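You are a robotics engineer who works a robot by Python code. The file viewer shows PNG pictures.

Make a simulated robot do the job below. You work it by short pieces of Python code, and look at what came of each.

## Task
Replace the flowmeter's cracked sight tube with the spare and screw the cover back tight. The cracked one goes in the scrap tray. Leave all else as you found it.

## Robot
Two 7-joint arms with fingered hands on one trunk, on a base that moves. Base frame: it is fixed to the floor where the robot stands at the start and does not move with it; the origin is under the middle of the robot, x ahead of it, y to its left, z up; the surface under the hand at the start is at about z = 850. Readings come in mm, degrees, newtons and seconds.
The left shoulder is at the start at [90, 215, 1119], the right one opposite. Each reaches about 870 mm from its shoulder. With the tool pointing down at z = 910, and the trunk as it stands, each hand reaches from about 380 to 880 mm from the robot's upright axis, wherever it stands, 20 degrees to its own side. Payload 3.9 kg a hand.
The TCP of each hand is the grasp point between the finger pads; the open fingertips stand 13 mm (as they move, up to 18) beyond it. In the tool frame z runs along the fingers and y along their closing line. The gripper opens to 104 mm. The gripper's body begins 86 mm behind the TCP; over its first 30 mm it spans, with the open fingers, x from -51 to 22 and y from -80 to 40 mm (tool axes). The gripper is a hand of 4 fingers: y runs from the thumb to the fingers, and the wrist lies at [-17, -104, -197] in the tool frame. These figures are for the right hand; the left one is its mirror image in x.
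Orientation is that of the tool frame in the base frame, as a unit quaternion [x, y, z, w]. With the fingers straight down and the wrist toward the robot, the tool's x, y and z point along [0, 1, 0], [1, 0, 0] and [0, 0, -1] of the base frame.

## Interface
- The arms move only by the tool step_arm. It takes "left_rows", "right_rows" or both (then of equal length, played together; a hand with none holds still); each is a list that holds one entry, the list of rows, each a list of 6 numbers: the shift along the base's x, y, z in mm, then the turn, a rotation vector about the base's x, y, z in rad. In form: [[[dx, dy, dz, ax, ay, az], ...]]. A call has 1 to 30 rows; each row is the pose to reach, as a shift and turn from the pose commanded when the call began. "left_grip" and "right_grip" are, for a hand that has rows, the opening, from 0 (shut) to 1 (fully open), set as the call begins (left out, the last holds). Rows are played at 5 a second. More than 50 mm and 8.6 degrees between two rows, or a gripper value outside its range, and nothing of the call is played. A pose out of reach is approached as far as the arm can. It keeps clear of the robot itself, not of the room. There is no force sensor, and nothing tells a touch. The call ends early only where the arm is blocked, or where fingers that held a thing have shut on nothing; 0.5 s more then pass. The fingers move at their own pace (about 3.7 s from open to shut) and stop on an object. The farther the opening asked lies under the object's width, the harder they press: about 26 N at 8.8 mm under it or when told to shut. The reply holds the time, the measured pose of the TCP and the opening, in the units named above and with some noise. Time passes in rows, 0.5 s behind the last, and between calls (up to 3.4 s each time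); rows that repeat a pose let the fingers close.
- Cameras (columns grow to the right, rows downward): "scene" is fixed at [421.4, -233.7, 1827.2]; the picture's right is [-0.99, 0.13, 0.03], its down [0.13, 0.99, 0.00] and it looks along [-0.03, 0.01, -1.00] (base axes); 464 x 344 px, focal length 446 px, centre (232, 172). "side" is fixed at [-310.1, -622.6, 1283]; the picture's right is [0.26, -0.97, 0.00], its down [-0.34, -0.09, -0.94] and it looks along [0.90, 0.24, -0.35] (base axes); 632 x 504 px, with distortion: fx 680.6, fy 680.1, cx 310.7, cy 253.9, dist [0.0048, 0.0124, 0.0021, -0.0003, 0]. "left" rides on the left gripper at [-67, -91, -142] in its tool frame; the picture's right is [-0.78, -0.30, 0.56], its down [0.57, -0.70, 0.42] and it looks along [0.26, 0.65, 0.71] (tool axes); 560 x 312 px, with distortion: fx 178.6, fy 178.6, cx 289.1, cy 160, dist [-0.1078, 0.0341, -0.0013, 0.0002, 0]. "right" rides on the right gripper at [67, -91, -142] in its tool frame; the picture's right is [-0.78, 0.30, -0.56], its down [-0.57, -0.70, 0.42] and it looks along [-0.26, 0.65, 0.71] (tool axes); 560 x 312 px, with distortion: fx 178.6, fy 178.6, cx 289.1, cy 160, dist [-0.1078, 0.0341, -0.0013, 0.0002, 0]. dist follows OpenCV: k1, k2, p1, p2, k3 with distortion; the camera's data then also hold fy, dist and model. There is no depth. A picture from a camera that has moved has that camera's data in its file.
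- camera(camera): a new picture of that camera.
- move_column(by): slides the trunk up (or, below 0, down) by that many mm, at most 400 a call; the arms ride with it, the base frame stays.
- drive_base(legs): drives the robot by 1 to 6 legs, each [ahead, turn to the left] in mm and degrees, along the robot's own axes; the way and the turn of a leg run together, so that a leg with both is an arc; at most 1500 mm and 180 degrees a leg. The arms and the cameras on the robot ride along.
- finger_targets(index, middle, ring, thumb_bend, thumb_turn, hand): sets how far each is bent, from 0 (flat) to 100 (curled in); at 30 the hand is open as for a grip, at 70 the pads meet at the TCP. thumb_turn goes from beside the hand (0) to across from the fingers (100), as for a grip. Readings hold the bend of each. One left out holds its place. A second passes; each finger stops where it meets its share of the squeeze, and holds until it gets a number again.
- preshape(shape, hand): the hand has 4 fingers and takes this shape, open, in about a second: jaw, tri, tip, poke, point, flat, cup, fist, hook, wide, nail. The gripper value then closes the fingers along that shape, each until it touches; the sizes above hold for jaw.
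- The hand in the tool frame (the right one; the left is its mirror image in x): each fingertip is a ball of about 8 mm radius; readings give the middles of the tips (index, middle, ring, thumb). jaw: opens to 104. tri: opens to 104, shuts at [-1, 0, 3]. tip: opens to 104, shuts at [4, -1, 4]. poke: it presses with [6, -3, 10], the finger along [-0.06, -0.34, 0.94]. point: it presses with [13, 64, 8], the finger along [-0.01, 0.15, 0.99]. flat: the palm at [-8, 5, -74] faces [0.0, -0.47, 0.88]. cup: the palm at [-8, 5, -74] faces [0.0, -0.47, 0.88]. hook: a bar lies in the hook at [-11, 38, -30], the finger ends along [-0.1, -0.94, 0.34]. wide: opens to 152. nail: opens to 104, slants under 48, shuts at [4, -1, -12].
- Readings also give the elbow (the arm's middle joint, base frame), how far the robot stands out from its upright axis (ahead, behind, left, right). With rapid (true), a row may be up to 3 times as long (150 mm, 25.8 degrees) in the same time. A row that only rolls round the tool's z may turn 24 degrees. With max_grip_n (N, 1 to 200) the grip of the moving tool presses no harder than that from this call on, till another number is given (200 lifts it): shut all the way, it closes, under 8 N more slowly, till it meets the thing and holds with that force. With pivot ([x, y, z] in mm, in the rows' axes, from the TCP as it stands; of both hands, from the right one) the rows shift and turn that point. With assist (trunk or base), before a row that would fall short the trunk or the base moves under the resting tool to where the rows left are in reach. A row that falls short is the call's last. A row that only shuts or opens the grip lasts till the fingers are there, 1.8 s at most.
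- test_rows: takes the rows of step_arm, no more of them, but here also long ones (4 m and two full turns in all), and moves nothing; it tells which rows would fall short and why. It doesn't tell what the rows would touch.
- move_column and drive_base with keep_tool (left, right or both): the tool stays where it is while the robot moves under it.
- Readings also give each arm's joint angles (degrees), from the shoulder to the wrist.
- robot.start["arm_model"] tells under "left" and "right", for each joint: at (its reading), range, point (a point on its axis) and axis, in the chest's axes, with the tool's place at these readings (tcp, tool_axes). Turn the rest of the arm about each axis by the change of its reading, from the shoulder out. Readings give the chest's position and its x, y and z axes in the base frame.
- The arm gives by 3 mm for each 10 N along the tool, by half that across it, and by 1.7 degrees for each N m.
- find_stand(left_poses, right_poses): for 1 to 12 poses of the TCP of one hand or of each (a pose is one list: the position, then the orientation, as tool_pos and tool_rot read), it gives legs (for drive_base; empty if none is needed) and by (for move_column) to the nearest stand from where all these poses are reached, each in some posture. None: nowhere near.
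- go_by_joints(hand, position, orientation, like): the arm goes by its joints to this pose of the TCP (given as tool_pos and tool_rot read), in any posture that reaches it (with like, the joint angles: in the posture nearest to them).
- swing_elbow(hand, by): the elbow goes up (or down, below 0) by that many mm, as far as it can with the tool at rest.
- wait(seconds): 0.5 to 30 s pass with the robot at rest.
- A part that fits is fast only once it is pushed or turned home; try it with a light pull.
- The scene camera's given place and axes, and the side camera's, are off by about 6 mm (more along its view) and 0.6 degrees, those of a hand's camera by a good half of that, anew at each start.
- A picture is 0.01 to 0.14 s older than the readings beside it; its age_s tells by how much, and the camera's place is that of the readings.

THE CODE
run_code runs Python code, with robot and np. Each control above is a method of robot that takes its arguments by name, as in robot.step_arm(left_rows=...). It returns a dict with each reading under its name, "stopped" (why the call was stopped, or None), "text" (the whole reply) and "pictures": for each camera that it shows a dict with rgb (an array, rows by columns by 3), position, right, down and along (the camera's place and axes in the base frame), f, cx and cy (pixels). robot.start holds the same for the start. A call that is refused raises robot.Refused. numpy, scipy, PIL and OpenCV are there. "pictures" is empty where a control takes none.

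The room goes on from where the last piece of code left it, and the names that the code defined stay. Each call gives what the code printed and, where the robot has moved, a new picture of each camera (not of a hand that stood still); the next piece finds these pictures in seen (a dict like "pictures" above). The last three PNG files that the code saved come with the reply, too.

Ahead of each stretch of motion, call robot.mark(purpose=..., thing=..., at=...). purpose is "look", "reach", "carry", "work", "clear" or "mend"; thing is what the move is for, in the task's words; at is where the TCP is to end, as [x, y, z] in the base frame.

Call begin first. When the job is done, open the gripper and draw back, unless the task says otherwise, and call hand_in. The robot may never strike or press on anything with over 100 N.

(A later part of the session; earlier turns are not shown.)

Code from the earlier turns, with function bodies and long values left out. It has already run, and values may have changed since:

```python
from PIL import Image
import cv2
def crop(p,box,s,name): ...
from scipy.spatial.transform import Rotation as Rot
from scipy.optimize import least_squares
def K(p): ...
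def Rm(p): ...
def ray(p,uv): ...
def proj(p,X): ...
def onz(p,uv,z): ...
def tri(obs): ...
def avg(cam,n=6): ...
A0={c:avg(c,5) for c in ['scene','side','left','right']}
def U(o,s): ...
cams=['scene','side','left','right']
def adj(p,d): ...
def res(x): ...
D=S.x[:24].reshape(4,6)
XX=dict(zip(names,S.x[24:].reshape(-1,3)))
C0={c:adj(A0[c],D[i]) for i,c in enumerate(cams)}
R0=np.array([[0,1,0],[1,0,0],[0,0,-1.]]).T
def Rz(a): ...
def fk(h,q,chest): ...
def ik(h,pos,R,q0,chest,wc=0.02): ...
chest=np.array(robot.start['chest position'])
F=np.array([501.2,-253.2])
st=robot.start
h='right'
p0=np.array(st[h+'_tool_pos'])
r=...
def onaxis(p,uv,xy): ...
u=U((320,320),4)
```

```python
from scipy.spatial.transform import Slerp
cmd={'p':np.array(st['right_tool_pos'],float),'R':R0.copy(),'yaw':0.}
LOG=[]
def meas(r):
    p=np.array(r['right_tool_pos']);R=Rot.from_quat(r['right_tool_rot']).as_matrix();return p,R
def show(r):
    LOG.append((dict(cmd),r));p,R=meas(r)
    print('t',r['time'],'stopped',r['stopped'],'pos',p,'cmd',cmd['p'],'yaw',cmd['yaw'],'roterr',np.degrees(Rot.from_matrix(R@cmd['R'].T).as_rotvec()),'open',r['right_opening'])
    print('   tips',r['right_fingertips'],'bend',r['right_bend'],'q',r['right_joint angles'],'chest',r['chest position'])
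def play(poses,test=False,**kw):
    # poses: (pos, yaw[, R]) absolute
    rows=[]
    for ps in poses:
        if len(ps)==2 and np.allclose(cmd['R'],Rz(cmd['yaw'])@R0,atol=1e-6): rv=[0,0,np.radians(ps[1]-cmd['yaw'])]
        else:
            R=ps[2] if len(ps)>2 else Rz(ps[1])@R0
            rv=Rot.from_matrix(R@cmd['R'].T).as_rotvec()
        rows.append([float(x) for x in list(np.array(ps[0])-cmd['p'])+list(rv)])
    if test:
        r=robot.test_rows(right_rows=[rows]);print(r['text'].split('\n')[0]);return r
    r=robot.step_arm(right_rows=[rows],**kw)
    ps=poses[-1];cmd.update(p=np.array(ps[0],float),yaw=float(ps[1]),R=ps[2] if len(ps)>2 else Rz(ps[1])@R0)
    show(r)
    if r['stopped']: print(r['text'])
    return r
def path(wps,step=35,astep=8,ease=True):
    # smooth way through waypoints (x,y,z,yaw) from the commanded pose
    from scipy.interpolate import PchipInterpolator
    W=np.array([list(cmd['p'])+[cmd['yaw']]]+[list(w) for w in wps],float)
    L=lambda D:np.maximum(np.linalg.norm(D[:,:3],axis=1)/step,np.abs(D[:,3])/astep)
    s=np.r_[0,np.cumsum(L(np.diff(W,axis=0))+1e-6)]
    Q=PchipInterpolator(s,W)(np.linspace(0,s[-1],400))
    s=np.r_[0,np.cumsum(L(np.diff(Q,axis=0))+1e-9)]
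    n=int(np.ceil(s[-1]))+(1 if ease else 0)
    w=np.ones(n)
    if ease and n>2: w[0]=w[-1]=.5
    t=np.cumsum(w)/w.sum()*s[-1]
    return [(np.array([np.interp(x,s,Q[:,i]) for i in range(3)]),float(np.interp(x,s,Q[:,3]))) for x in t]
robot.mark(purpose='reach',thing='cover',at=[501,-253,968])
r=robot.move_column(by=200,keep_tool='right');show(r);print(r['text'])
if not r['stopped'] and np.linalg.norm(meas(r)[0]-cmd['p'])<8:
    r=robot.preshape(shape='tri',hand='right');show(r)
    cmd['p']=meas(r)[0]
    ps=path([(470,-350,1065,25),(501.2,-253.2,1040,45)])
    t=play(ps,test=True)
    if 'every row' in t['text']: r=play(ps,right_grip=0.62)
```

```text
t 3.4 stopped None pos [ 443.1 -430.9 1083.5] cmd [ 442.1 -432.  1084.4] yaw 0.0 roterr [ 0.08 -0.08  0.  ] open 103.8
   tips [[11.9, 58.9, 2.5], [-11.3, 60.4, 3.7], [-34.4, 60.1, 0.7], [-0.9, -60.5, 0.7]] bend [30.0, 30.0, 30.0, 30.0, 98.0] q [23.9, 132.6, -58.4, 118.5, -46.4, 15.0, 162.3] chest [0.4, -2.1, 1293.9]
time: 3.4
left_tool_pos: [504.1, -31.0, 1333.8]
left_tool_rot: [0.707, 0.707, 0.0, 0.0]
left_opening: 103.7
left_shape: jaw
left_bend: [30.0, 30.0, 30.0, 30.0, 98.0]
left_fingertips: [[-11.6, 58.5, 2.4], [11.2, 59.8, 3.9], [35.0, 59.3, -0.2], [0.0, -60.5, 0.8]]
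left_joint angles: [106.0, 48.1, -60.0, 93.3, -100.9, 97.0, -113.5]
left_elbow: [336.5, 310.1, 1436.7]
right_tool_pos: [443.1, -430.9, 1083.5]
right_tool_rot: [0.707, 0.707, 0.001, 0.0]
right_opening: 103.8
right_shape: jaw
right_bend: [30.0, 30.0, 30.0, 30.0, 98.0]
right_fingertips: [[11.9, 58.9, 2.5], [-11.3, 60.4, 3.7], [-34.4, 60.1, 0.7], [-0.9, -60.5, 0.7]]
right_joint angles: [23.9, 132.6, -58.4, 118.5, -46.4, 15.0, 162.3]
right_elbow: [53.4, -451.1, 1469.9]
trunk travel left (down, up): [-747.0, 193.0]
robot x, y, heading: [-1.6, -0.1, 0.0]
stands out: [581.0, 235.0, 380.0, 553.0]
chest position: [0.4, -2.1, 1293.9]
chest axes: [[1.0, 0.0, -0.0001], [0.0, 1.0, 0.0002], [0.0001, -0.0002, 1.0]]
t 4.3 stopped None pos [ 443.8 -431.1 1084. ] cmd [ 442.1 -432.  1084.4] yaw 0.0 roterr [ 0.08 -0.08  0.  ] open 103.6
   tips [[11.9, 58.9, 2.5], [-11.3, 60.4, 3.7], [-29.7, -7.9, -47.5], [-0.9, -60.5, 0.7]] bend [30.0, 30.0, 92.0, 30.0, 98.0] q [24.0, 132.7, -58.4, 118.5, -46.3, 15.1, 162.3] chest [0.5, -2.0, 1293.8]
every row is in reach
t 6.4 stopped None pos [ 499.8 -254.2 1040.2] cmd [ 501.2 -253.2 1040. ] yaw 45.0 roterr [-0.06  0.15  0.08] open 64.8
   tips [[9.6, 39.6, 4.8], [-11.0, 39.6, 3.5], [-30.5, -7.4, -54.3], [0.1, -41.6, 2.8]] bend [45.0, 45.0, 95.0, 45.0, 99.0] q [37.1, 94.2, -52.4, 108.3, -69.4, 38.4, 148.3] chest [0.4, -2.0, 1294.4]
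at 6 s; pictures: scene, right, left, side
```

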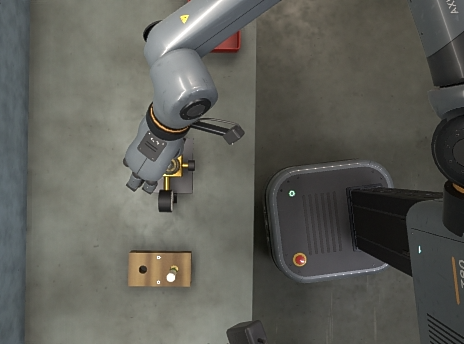

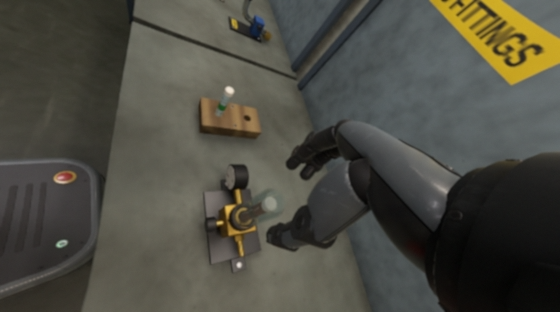

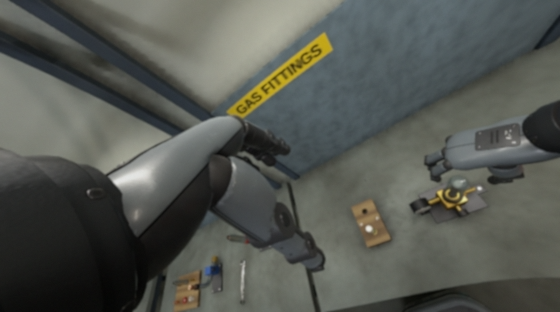

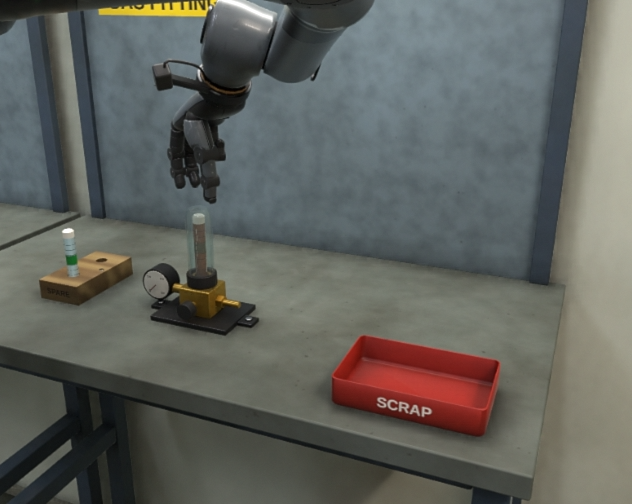

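```python
# hand camera correction kept in the camera's own axes
_R=Rm(A0['right']);DR=np.r_[_R@D[3,:3],_R@D[3,3:]]
def cor(c,p):
    if c=='right':
        R=Rm(p);return adj(p,np.r_[R.T@DR[:3],R.T@DR[3:]])
    return adj(p,D[cams.index(c)])
def circ(c,rad,R=np.eye(3),n=40):
    a=np.linspace(0,2*np.pi,n);return np.array(c)+np.c_[rad*np.cos(a),rad*np.sin(a),0*a]@R.T
def over(p,box,s,name,curves=(),pts=()):
    im=Image.fromarray(p['rgb']).crop(box);im=np.array(im.resize((im.width*s,im.height*s),Image.BICUBIC))
    for c in curves: cv2.polylines(im,[np.round((proj(p,c)-box[:2])*s).astype(np.int32)],False,(255,0,255),1,cv2.LINE_AA)
    for x in pts: cv2.circle(im,tuple(int(v) for v in np.round((proj(p,x)[0]-box[:2])*s)),3,(255,0,0),-1)
    Image.fromarray(im).save(name)
def tips(r):
    p,R=meas(r);return np.array(r['right_fingertips'])@R.T+p
A1={c:avg(c,6) for c in ['side','right']}
cv=[circ(np.r_[F,1000.5],8.5),circ(np.r_[F,916.5],21)]
over(cor('right',A1['right']),(190,140,320,280),7,'a.png',cv,list(XX.values())+list(tips(r)))
over(cor('side',A1['side']),(140,120,270,340),5,'b.png',cv,list(XX.values())+list(tips(r)))
over(cor('right',A1['right']),(190,75,270,145),10,'c.png',cv,list(XX.values()))
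```

```text
at 6 s; pictures: a.png, b.png, c.png
```

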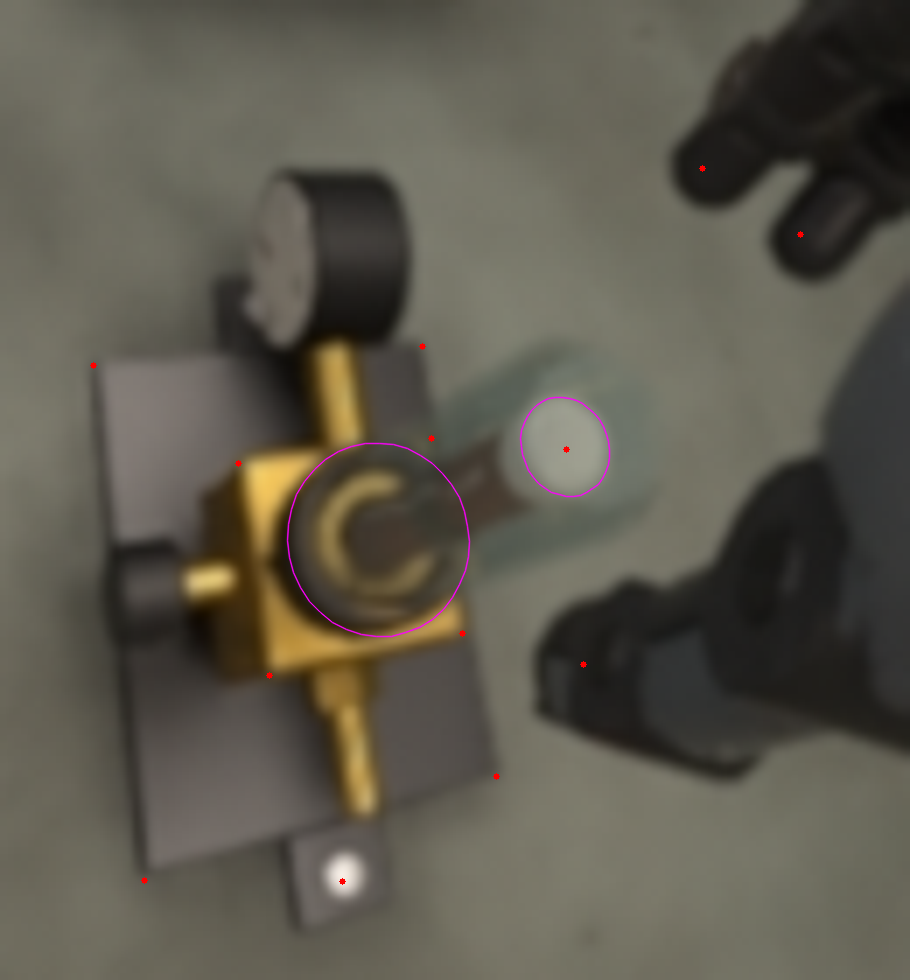

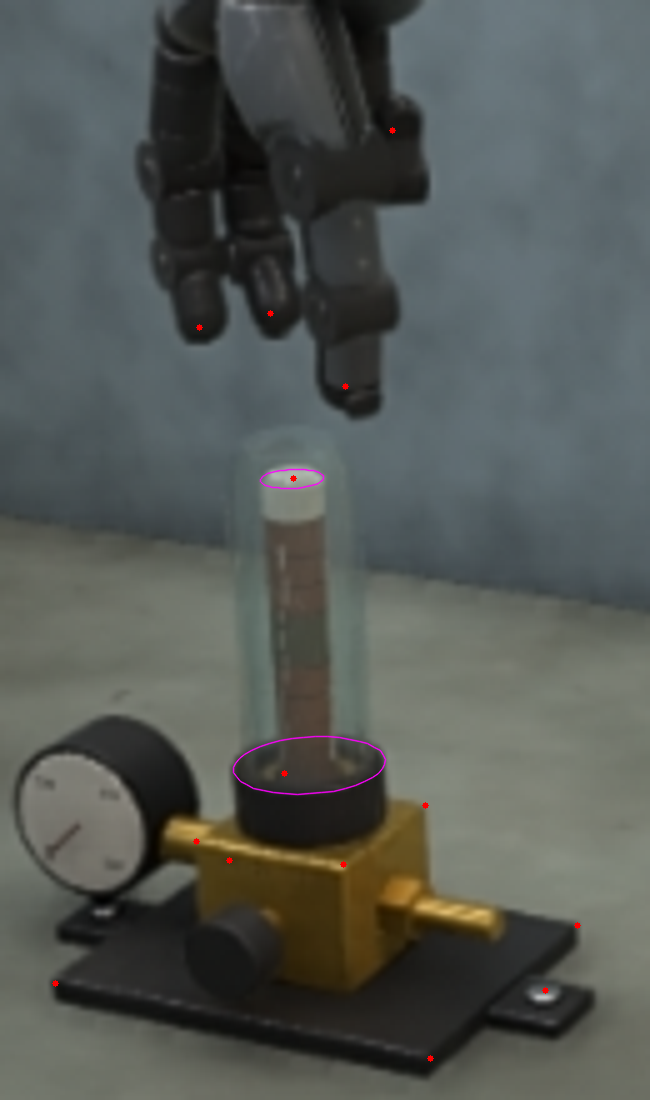

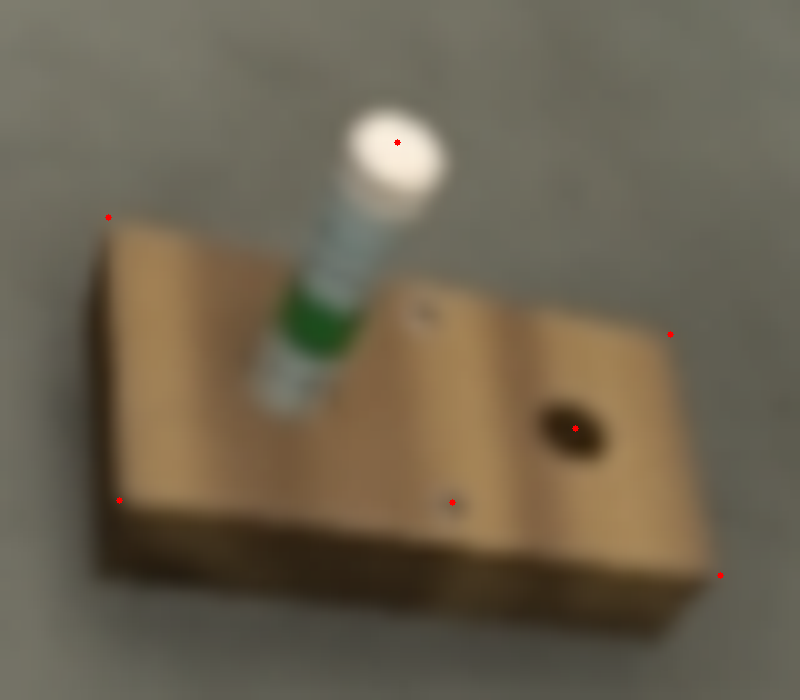

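```python
cmd['p']=cmd['p']+[-1.1,-0.7,0]
def tcp_for(xy,z,yaw,off=(-1.2,0)):
    return np.r_[xy,z]-Rz(yaw)@R0@np.array([off[0],off[1],0])
def center(r):
    T=np.array(r['right_fingertips'])[[0,1,3],:2]
    c=np.linalg.solve(2*(T[1:]-T[0]),(T[1:]**2).sum(1)-(T[0]**2).sum())
    p,R=meas(r);w=p+R@np.r_[c,3]
    print('   centre tool',c,'rad',round(np.linalg.norm(T[0]-c),1),'base',w);return c,w
g=tcp_for(F,980,45)
r=play(path([list(g)+[45]],step=22))
r=play([(g,45)]*2,right_grip=0.0);center(r)
A2={c:avg(c,6) for c in ['side','right']}
over(cor('right',A2['right']),(190,120,360,290),6,'a.png',cv,list(tips(r)))
over(cor('side',A2['side']),(140,150,270,340),5,'b.png',cv,list(tips(r)))
```

```text
t 7.7 stopped None pos [ 500.8 -251.   979.9] cmd [ 500.35 -252.35  980.  ] yaw 45.0 roterr [-0.06  0.15  0.08] open 64.8
   tips [[9.6, 39.6, 4.8], [-11.0, 39.6, 3.5], [-30.5, -7.4, -54.3], [0.1, -41.6, 2.8]] bend [45.0, 45.0, 95.0, 45.0, 99.0] q [34.1, 88.2, -55.8, 104.5, -73.8, 33.5, 146.6] chest [0.4, -2.0, 1294.4]
t 10.2 stopped None pos [ 501.8 -251.2  979.3] cmd [ 500.35 -252.35  980.  ] yaw 45.0 roterr [-0.06  0.15 -0.03] open 25.3
   tips [[9.4, 21.9, 3.9], [-10.6, 19.2, 4.1], [-29.4, -6.7, -60.8], [0.0, -22.8, 2.6]] bend [59.0, 61.0, 100.0, 60.0, 100.0] q [34.1, 88.2, -55.8, 104.5, -73.8, 33.4, 146.6] chest [0.7, -1.7, 1294.4]
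   centre tool [2.16 0.08] rad 23.0 base [ 500.32 -249.61  976.3 ]
at 10 s; pictures: scene, right, side, a.png, b.png
```

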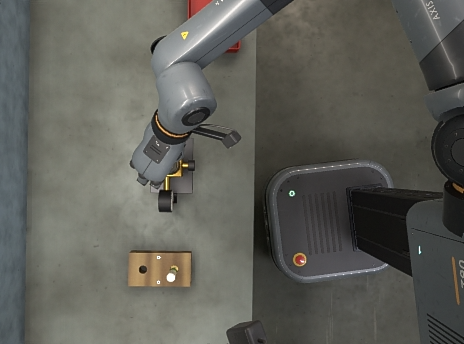

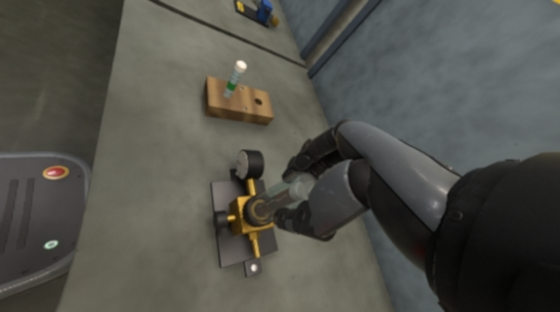

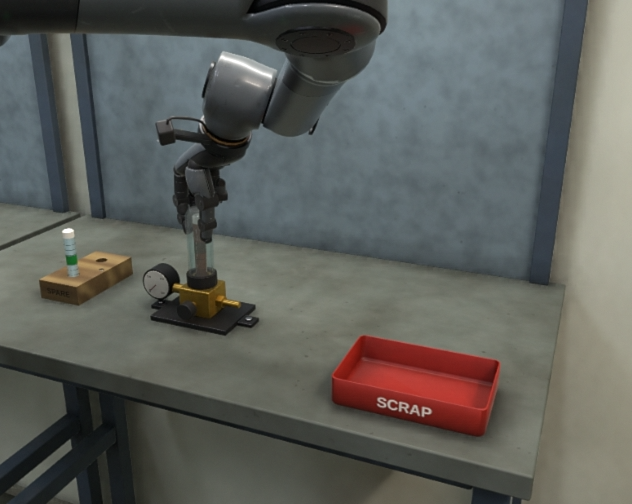

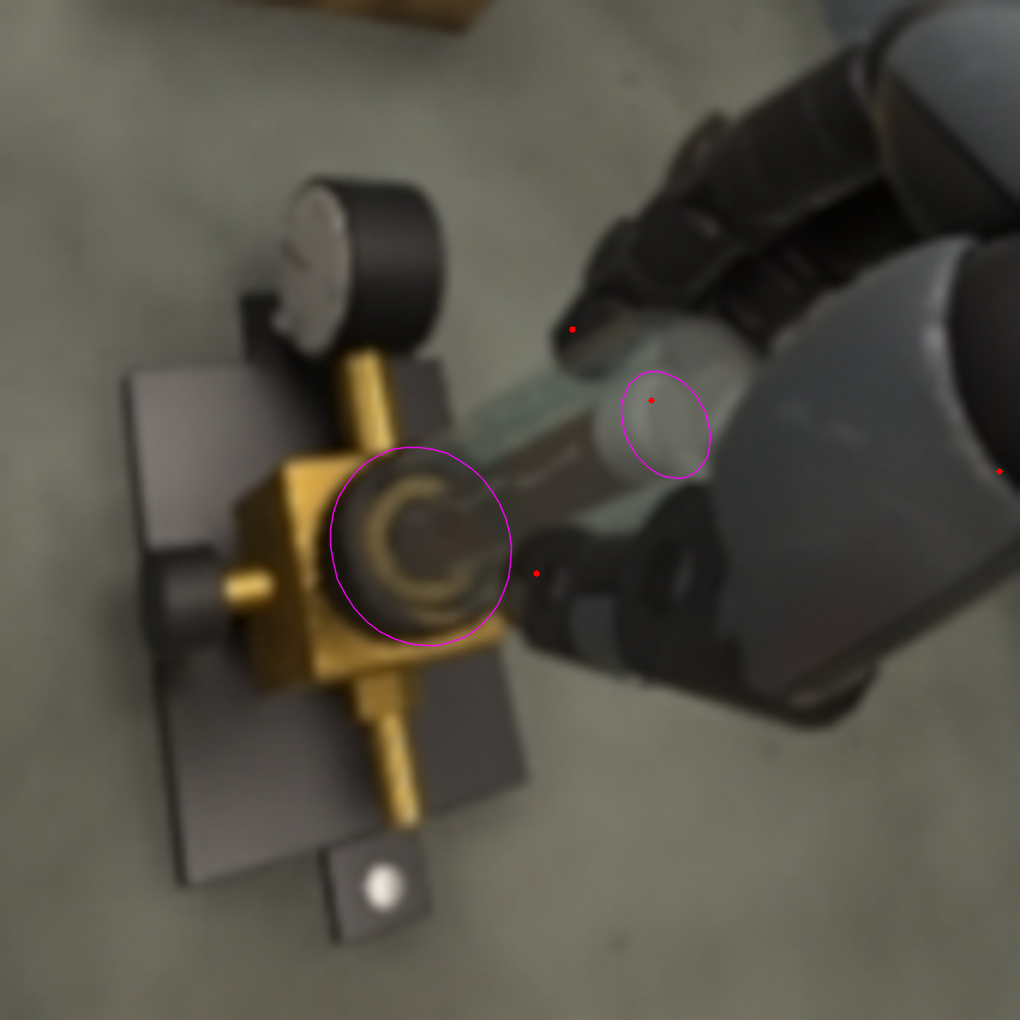

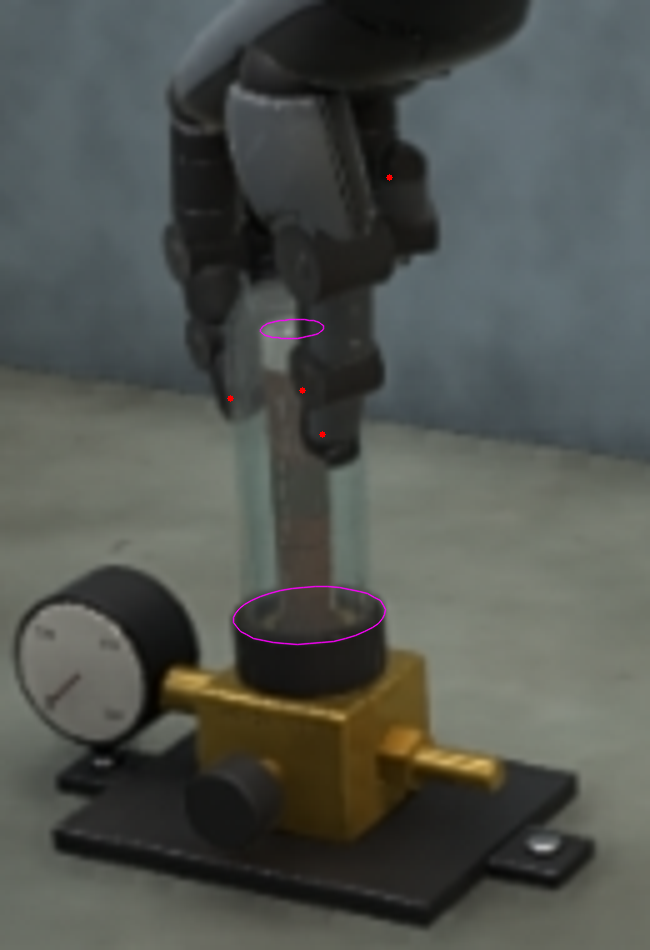

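```python
Fc=np.array([499.8,-251.7])
def turn(y1,z1,off,xy=None,**kw):
    xy=Fc if xy is None else xy
    y0=cmd['yaw'];z0=cmd['p'][2];n=int(np.ceil(abs(y1-y0)/8.5))
    e0=cmd['p']-tcp_for(xy,z0,y0,off)
    ps=[(tcp_for(xy,z0+(z1-z0)*k/n,y0+(y1-y0)*k/n,off)+e0*max(0,1-k/4),y0+(y1-y0)*k/n) for k in range(1,n+1)]
    return play(ps,**kw)
def shift(p0,p1,box):
    a=cv2.cvtColor(p0['rgb'],cv2.COLOR_RGB2GRAY).astype(np.float32);b=cv2.cvtColor(p1['rgb'],cv2.COLOR_RGB2GRAY).astype(np.float32)
    from scipy.ndimage import map_coordinates
    yy,xx=np.mgrid[box[1]:box[3],box[0]:box[2]]
    f=lambda x:(map_coordinates(b,[yy+x[0],xx],order=3)*x[1]+x[2]-a[yy,xx]).ravel()
    return least_squares(f,[-.3,1,0],diff_step=1e-2).x[0]
def prof(p,c0=199,c1=205,r0=272,r1=294): return p['rgb'][r0:r1,c0:c1,0].mean(1).round().astype(int)
robot.mark(purpose='work',thing='cover',at=[500,-252,984])
r=turn(180,981.2,(0.3,0));center(r)
A3={c:avg(c,6) for c in ['side','right']}
print(prof(A2['side']));print(prof(A3['side']))
over(cor('right',A3['right']),(190,120,360,290),6,'a.png',cv,list(tips(r)))
over(cor('side',A3['side']),(140,150,270,340),5,'b.png',cv,list(tips(r)))
```

```text
t 13.9 stopped None pos [ 500.4 -249.2  980. ] cmd [ 499.8 -251.4  981.2] yaw 180.0 roterr [0.   0.16 0.32] open 24.2
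   tips [[8.1, 20.0, 3.6], [-10.8, 19.3, 4.0], [-29.8, -4.0, -63.3], [0.0, -22.8, 2.6]] bend [61.0, 61.0, 100.0, 60.0, 100.0] q [65.8, 55.4, -76.7, 66.8, -75.9, 107.3, 23.9] chest [1.3, 0.5, 1292.6]
   centre tool [-0.6  -0.52] rad 22.3 base [ 500.91 -248.59  977.  ]
[ 64  63  62  60  54  45  38  27  26  26  26  26  25  24  24  23  24  37
  77 120 137  83]
[ 67  65  64  61  50  47  31  28  29  29  29  28  28  27  26  26  30  48
  64 107 131  86]
at 14 s; pictures: scene, right, side, a.png, b.png
```

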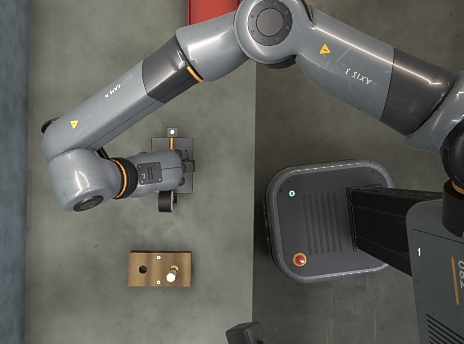

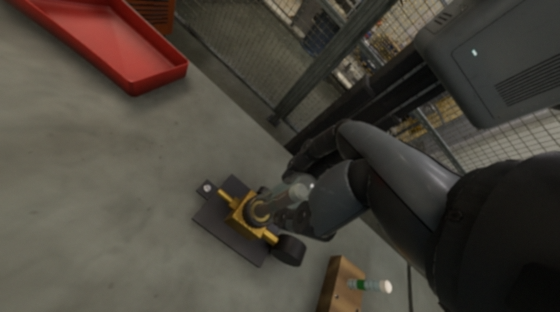

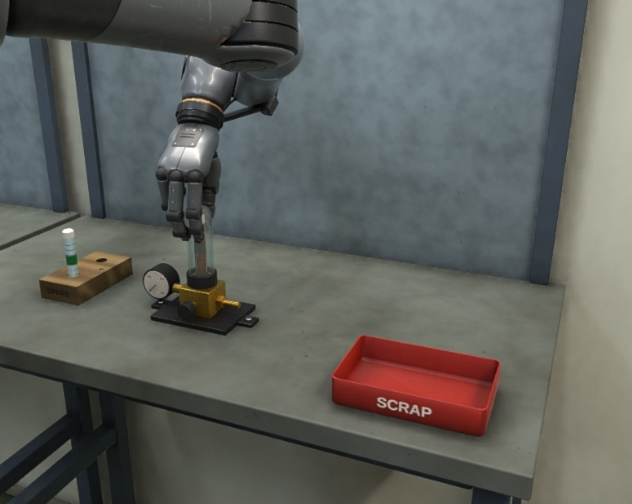

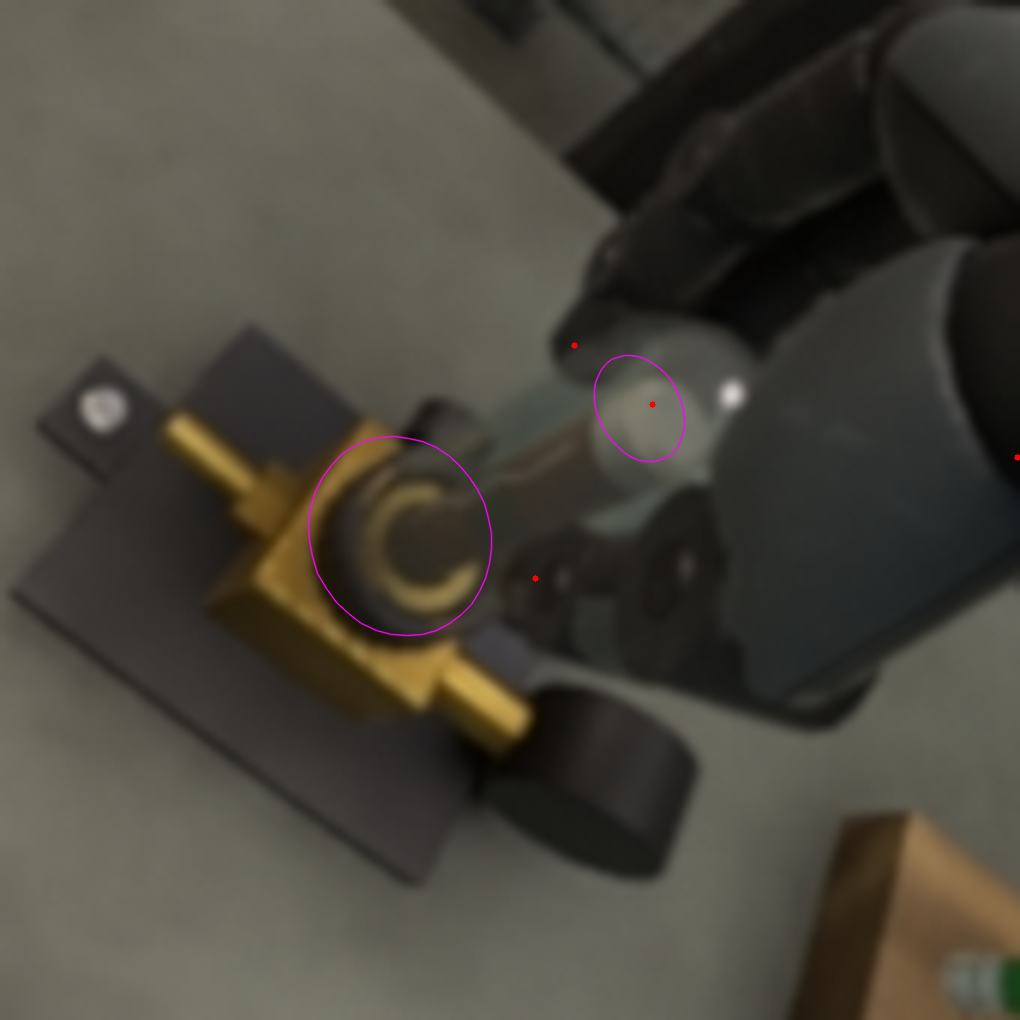

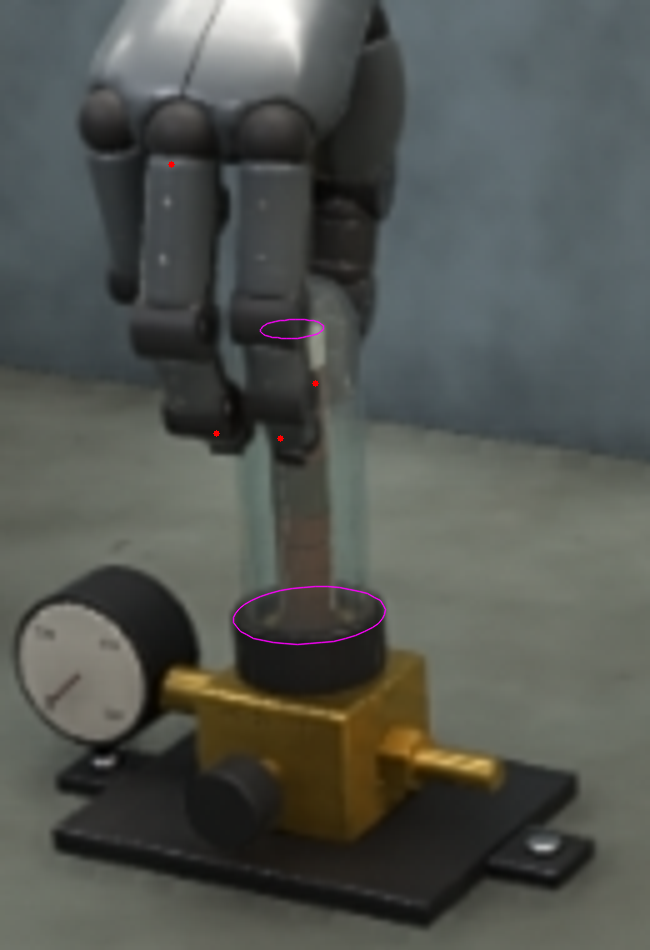

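```python
Fc=np.array([500.2,-250.3])
for ye in (360,370):
    t=play([(tcp_for(Fc,983,y,(0.3,0)),y) for y in range(190,ye+1,10)]+[(tcp_for(Fc,z,ye,(0.3,0)),ye) for z in (1000,1020,1050,1080,1100)],test=True)
r=turn(365,984.0,(0.3,0));center(r)
A4={c:avg(c,6) for c in ['side','right']}
print(prof(A4['side']))
over(cor('right',A4['right']),(190,120,360,290),6,'a.png',cv,list(tips(r)))
im=np.hstack([a['side']['rgb'][255:305,180:225] for a in (A2,A3,A4)])
Image.fromarray(im).resize((im.shape[1]*10,im.shape[0]*10),Image.BICUBIC).save('b.png')
```

```text
every row is in reach
every row is in reach
t 18.7 stopped None pos [ 500.2 -251.2  982.1] cmd [ 500.23 -250.6   984.  ] yaw 365.0 roterr [0.   0.   0.11] open 22.9
   tips [[8.8, 20.8, 3.6], [-10.8, 19.3, 4.0], [-29.8, -4.0, -63.3], [0.0, -22.8, 2.6]] bend [60.0, 61.0, 100.0, 60.0, 100.0] q [84.6, 89.9, -105.0, 118.4, -126.4, 36.1, -116.3] chest [1.2, -1.3, 1297.4]
   centre tool [ 0.55 -0.22] rad 22.6 base [ 499.93 -250.67  979.1 ]
[ 65  64  62  57  60  38  27  28  28  28  28  27  27  27  27  29  44  57
  67 111 137  88]
at 19 s; pictures: scene, right, side, a.png, b.png
```

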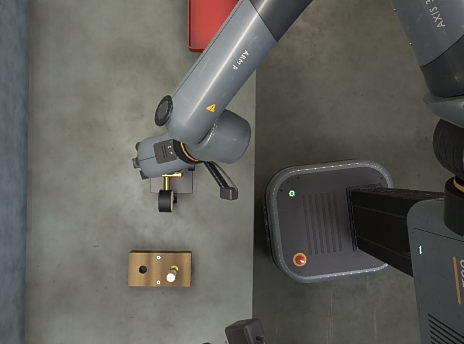

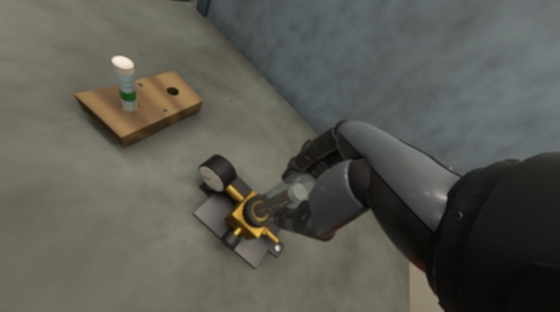

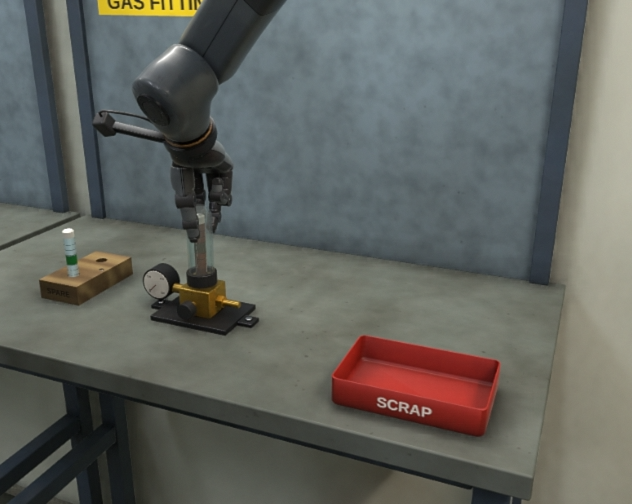

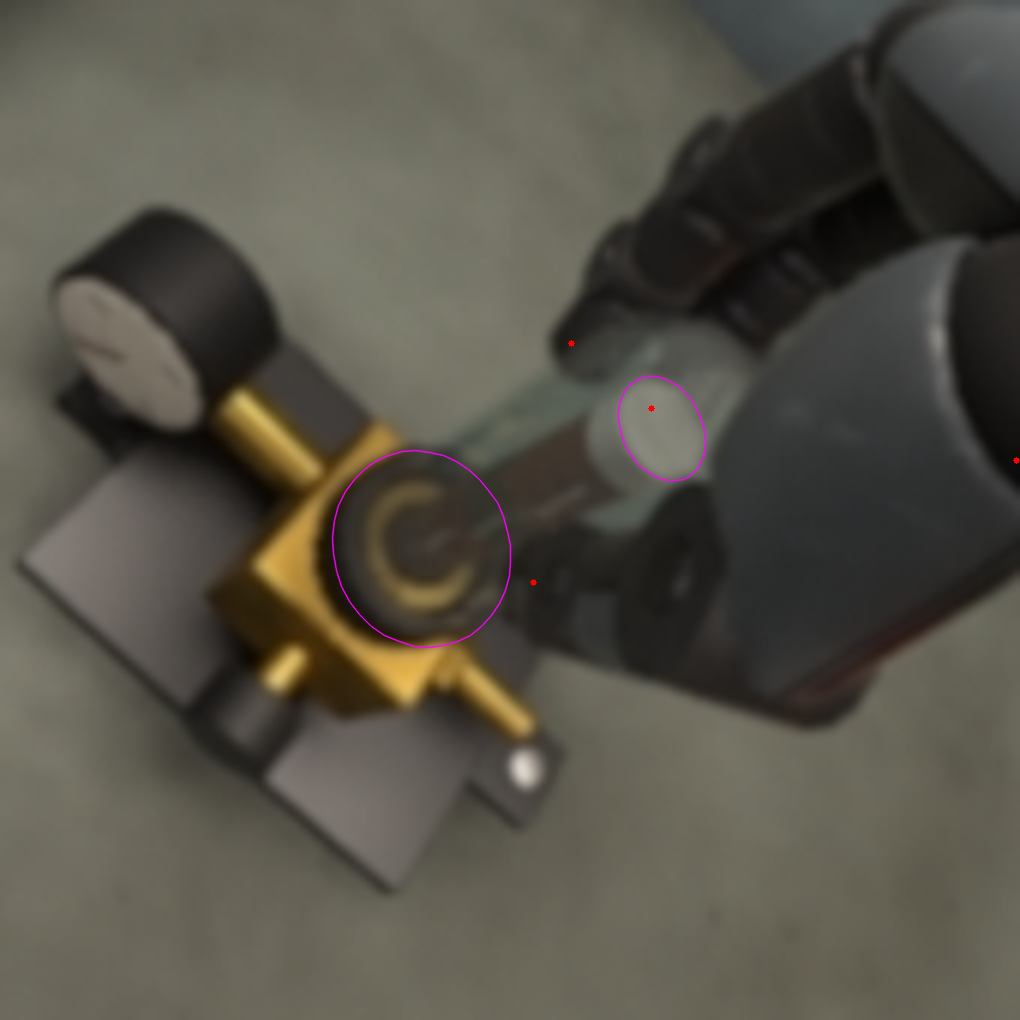

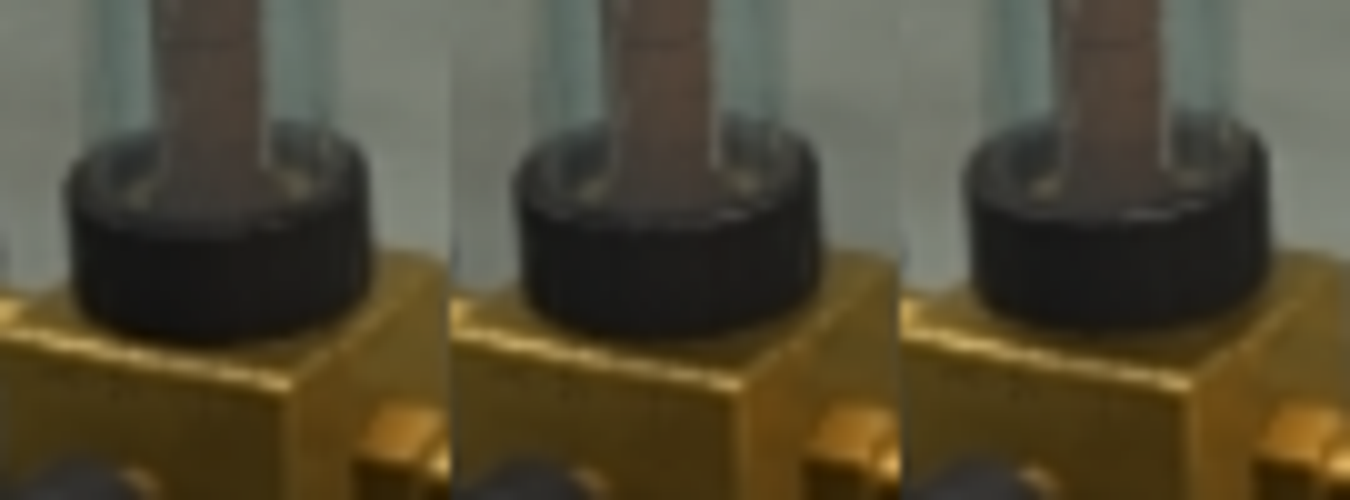

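```python
print([a['right']['position'] for a in (A1,A2,A3,A4)])
r=play([(cmd['p']+[0,0,3],cmd['yaw'])]);center(r)
A5={c:avg(c,6) for c in ['side','right']}
print(prof(A5['side']),A5['right']['position'])
def strip(L,name,box=(180,255,225,305),s=10,cam='side'):
    im=np.hstack([a[cam]['rgb'][box[1]:box[3],box[0]:box[2]] for a in L])
    Image.fromarray(im).resize((im.shape[1]*s,im.shape[0]*s),Image.BICUBIC).save(name)
strip([A2,A4,A5],'b.png')
```

```text
[array([ 386.8, -269.9, 1182.4]), array([ 389.5, -267.8, 1121.5]), array([ 592.1, -316.5, 1121.8]), array([ 404.2, -192.3, 1124.2])]
t 19.1 stopped None pos [ 500.3 -251.2  982.4] cmd [ 500.23 -250.6   987.  ] yaw 365.0 roterr [ 0.24  0.09 -0.06] open 22.6
   tips [[8.8, 20.8, 3.6], [-10.8, 19.3, 4.0], [-29.8, -4.0, -63.3], [0.0, -22.8, 2.6]] bend [60.0, 61.0, 100.0, 60.0, 100.0] q [84.7, 90.0, -105.0, 118.4, -126.1, 36.2, -116.4] chest [1.2, -1.0, 1298.0]
   centre tool [ 0.55 -0.22] rad 22.6 base [ 500.03 -250.66  979.4 ]
[ 66  64  62  56  60  36  27  28  28  28  28  28  28  27  27  30  44  57
  67 111 136  88] [ 404.8 -192.6 1124.4]
at 19 s; pictures: scene, side, b.png
```

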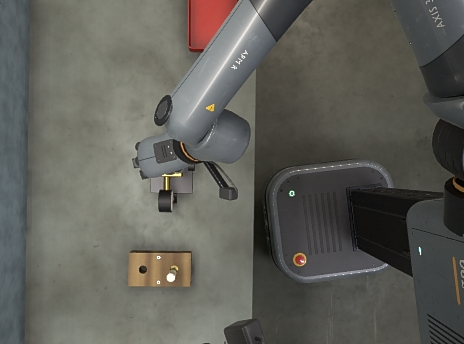

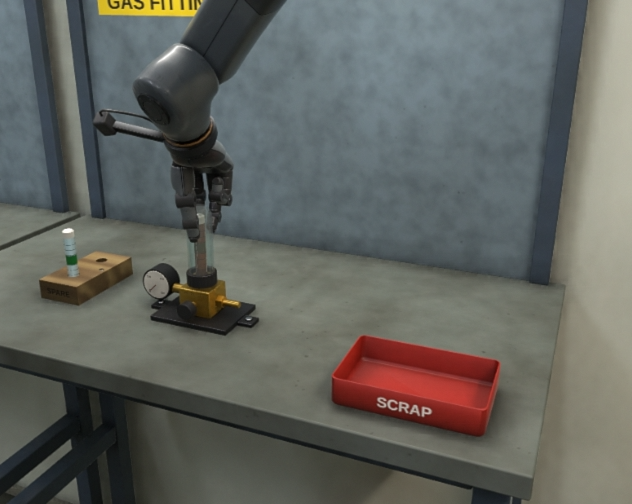

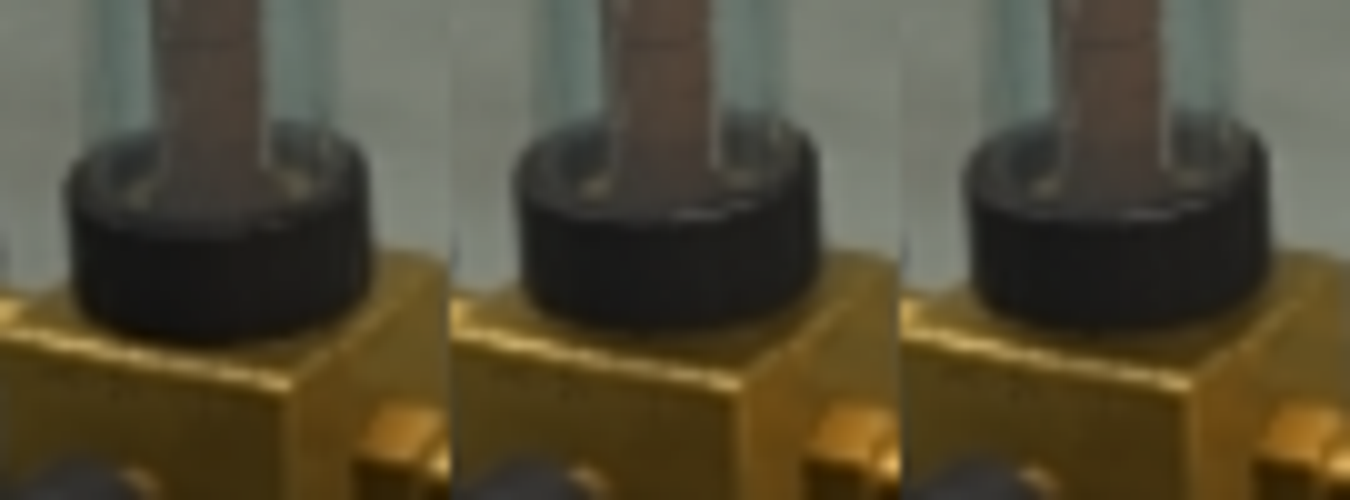

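```python
g=np.r_[Fc,982.7]
r=play([(g,365),(g,365),(g,365)],right_grip=0.55)
assert r['right_opening']>48
r=play([(g,y) for y in [355]+list(np.linspace(335,55,15))+[45]])
g=tcp_for(Fc,982.7,45,(0.0,0))
r=play([(g,45)],right_grip=0.0);center(r)
A6={c:avg(c,6) for c in ['side','right']}
print(prof(A6['side']),A6['right']['position'])
```

```text
t 20.2 stopped None pos [ 500.5 -248.9  983.5] cmd [ 500.2 -250.3  982.7] yaw 365.0 roterr [ 0.33 -0.15 -0.06] open 47.5
   tips [[9.9, 32.8, 4.2], [-11.4, 34.5, 4.0], [-29.7, -6.4, -60.0], [0.5, -34.4, 3.2]] bend [50.0, 50.0, 99.0, 52.0, 100.0] q [84.6, 89.8, -104.8, 118.4, -126.3, 36.3, -116.1] chest [-0.2, 0.1, 1298.4]
Traceback (most recent call last):
  File "code15", line 4, in <module>
    assert r['right_opening']>48
           ^^^^^^^^^^^^^^^^^^^^^
AssertionError
at 20 s; pictures: scene, right, side
```

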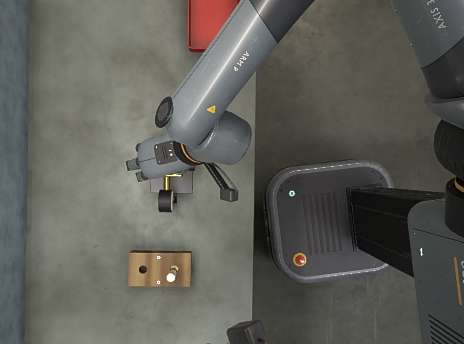

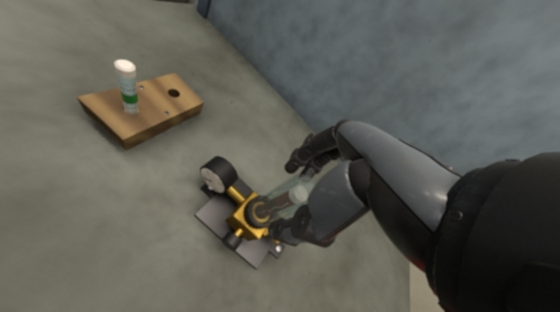

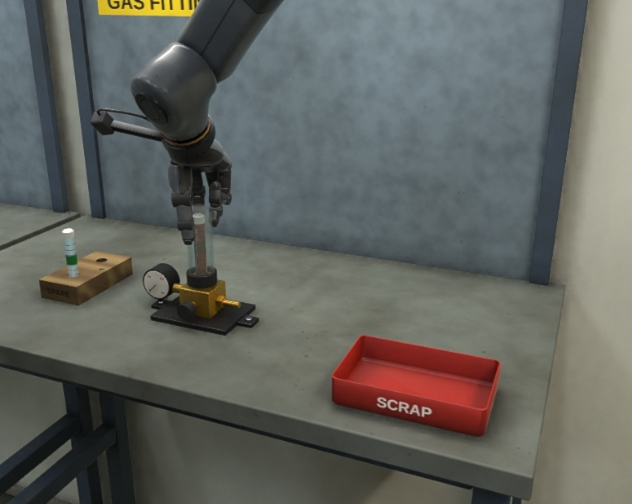

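```python
cmd['p']=cmd['p']+[0.4,1.35,0.2]
Fc=np.array([500.4,-249.9])
g=cmd['p'].copy()
r=play([(g,y) for y in [355]+list(np.linspace(335,55,15))+[45]])
assert not r['stopped']
g=tcp_for(Fc,982.7,45,(0.0,0))
r=play([(g,45)]*2,right_grip=0.0);center(r)
A6={c:avg(c,6) for c in ['side','right']}
print(prof(A6['side']),A6['right']['position'])
assert 20<r['right_opening']<34
r=turn(190,986.3,(0.0,0));center(r)
A7={c:avg(c,6) for c in ['side','right']}
print(prof(A7['side']),A7['right']['position'])
strip([A2,A6,A7],'b.png')
```

```text
t 24.2 stopped None pos [ 499.1 -249.1  983.7] cmd [ 500.6  -248.95  982.9 ] yaw 45.0 roterr [ 0.06 -0.15 -0.28] open 58.3
   tips [[10.3, 36.2, 4.0], [-11.6, 36.0, 4.5], [-30.0, -7.2, -54.7], [0.1, -36.5, 3.5]] bend [48.0, 48.0, 95.0, 47.0, 99.0] q [53.9, 91.9, -80.5, 106.3, -65.2, 26.2, 142.8] chest [-1.2, -0.5, 1295.2]
t 26.5 stopped None pos [ 498.8 -248.8  983.3] cmd [ 500.4 -249.9  982.7] yaw 45.0 roterr [ 0.21 -0.09 -0.18] open 23.8
   tips [[9.1, 20.0, 4.7], [-10.7, 21.5, 5.0], [-29.8, -7.1, -61.8], [0.0, -22.5, 3.9]] bend [60.0, 60.0, 100.0, 60.0, 100.0] q [53.7, 91.9, -80.4, 106.3, -64.9, 26.1, 142.2] chest [-1.1, -0.2, 1295.2]
   centre tool [-2.35  0.23] rad 22.9 base [ 500.63 -250.3   980.3 ]
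[ 66  64  62  54  52  34  27  27  27  27  27  27  26  26  26  27  41  57
  68 111 134  85] [ 387.3 -265.9 1124. ]
t 30.5 stopped None pos [ 500.4 -251.8  983. ] cmd [ 500.4 -249.9  986.3] yaw 190.0 roterr [ 0.    0.   -0.02] open 23.2
   tips [[9.1, 20.0, 4.7], [-10.7, 20.3, 4.0], [-30.9, -3.6, -63.2], [0.2, -24.3, 2.5]] bend [60.0, 61.0, 100.0, 60.0, 100.0] q [71.0, 55.5, -84.1, 68.7, -75.8, 106.3, 16.5] chest [0.3, -1.0, 1295.2]
   centre tool [-1.12 -0.99] rad 23.3 base [ 501.18 -250.52  980.  ]
[ 64  63  59  49  44  28  26  27  27  27  27  27  27  26  27  33  50  56
  66 108 134  86] [ 602.1 -303.  1126.4]
at 30 s; pictures: scene, right, side, b.png
```

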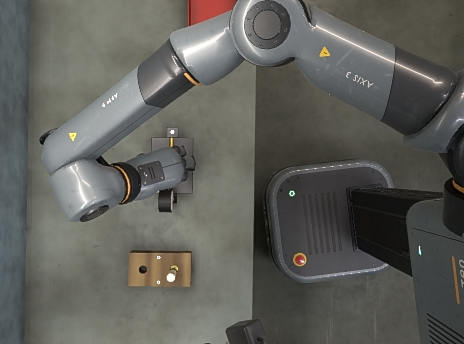

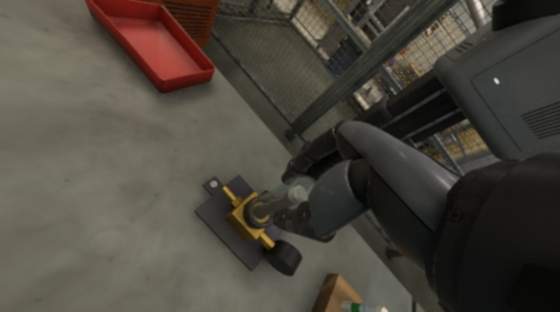

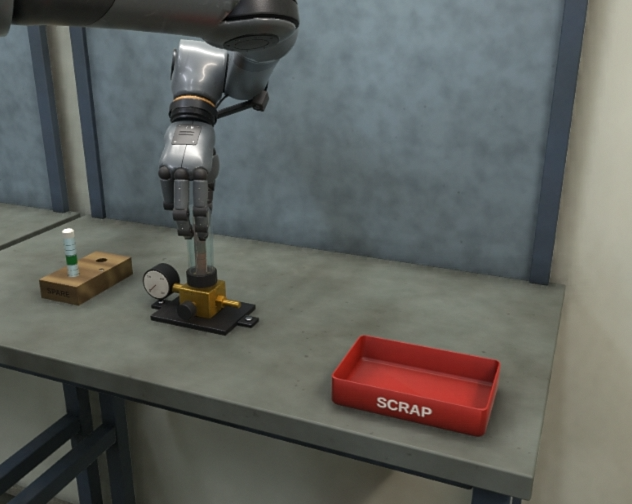

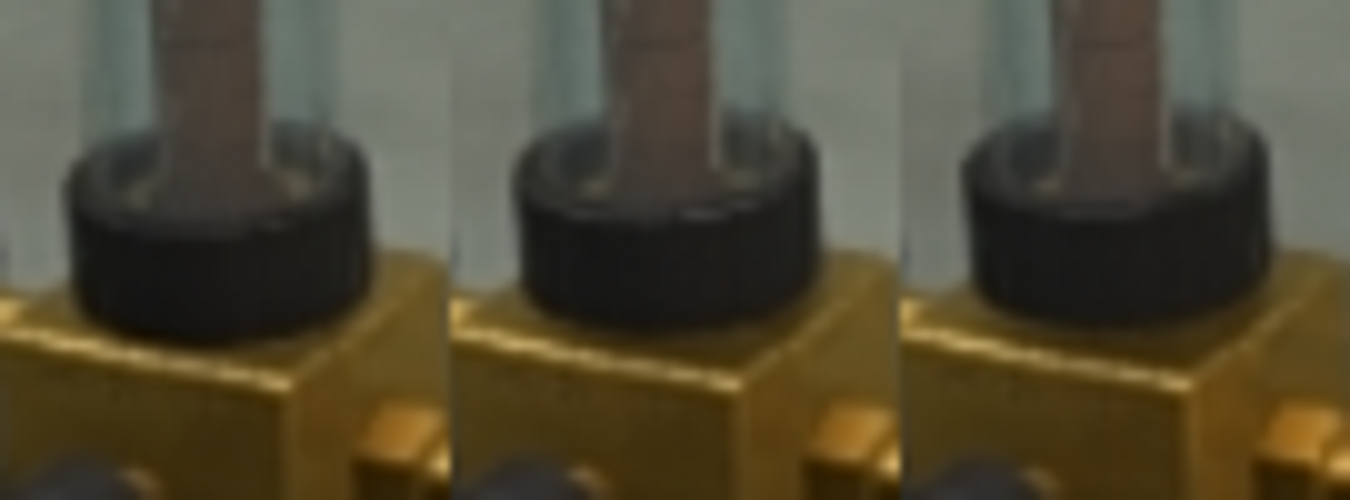

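```python
Fc=np.array([500.5,-250.1])
r=turn(283,987.3,(-0.3,0));center(r)
A8={c:avg(c,6) for c in ['side','right']}
print(prof(A8['side']),A8['right']['position'])
strip([A2,A7,A8],'b.png')
```

```text
t 33.1 stopped None pos [ 501.5 -249.6  984.4] cmd [ 500.79 -250.03  987.3 ] yaw 283.0 roterr [ 0.09  0.24 -0.03] open 22.7
   tips [[9.1, 20.0, 4.7], [-10.7, 20.3, 4.0], [-30.9, -3.6, -63.2], [0.2, -24.3, 2.5]] bend [60.0, 61.0, 100.0, 60.0, 100.0] q [86.1, 64.6, -99.1, 103.8, -112.3, 91.0, -43.1] chest [2.8, -1.2, 1294.2]
   centre tool [-1.12 -0.99] rad 23.3 base [ 500.17 -248.88  981.41]
[ 64  61  51  48  30  27  28  27  27  27  26  26  26  26  28  34  50  57
  65 105 130  85] [ 548.2 -147.6 1126.6]
at 33 s; pictures: scene, right, side, b.png
```

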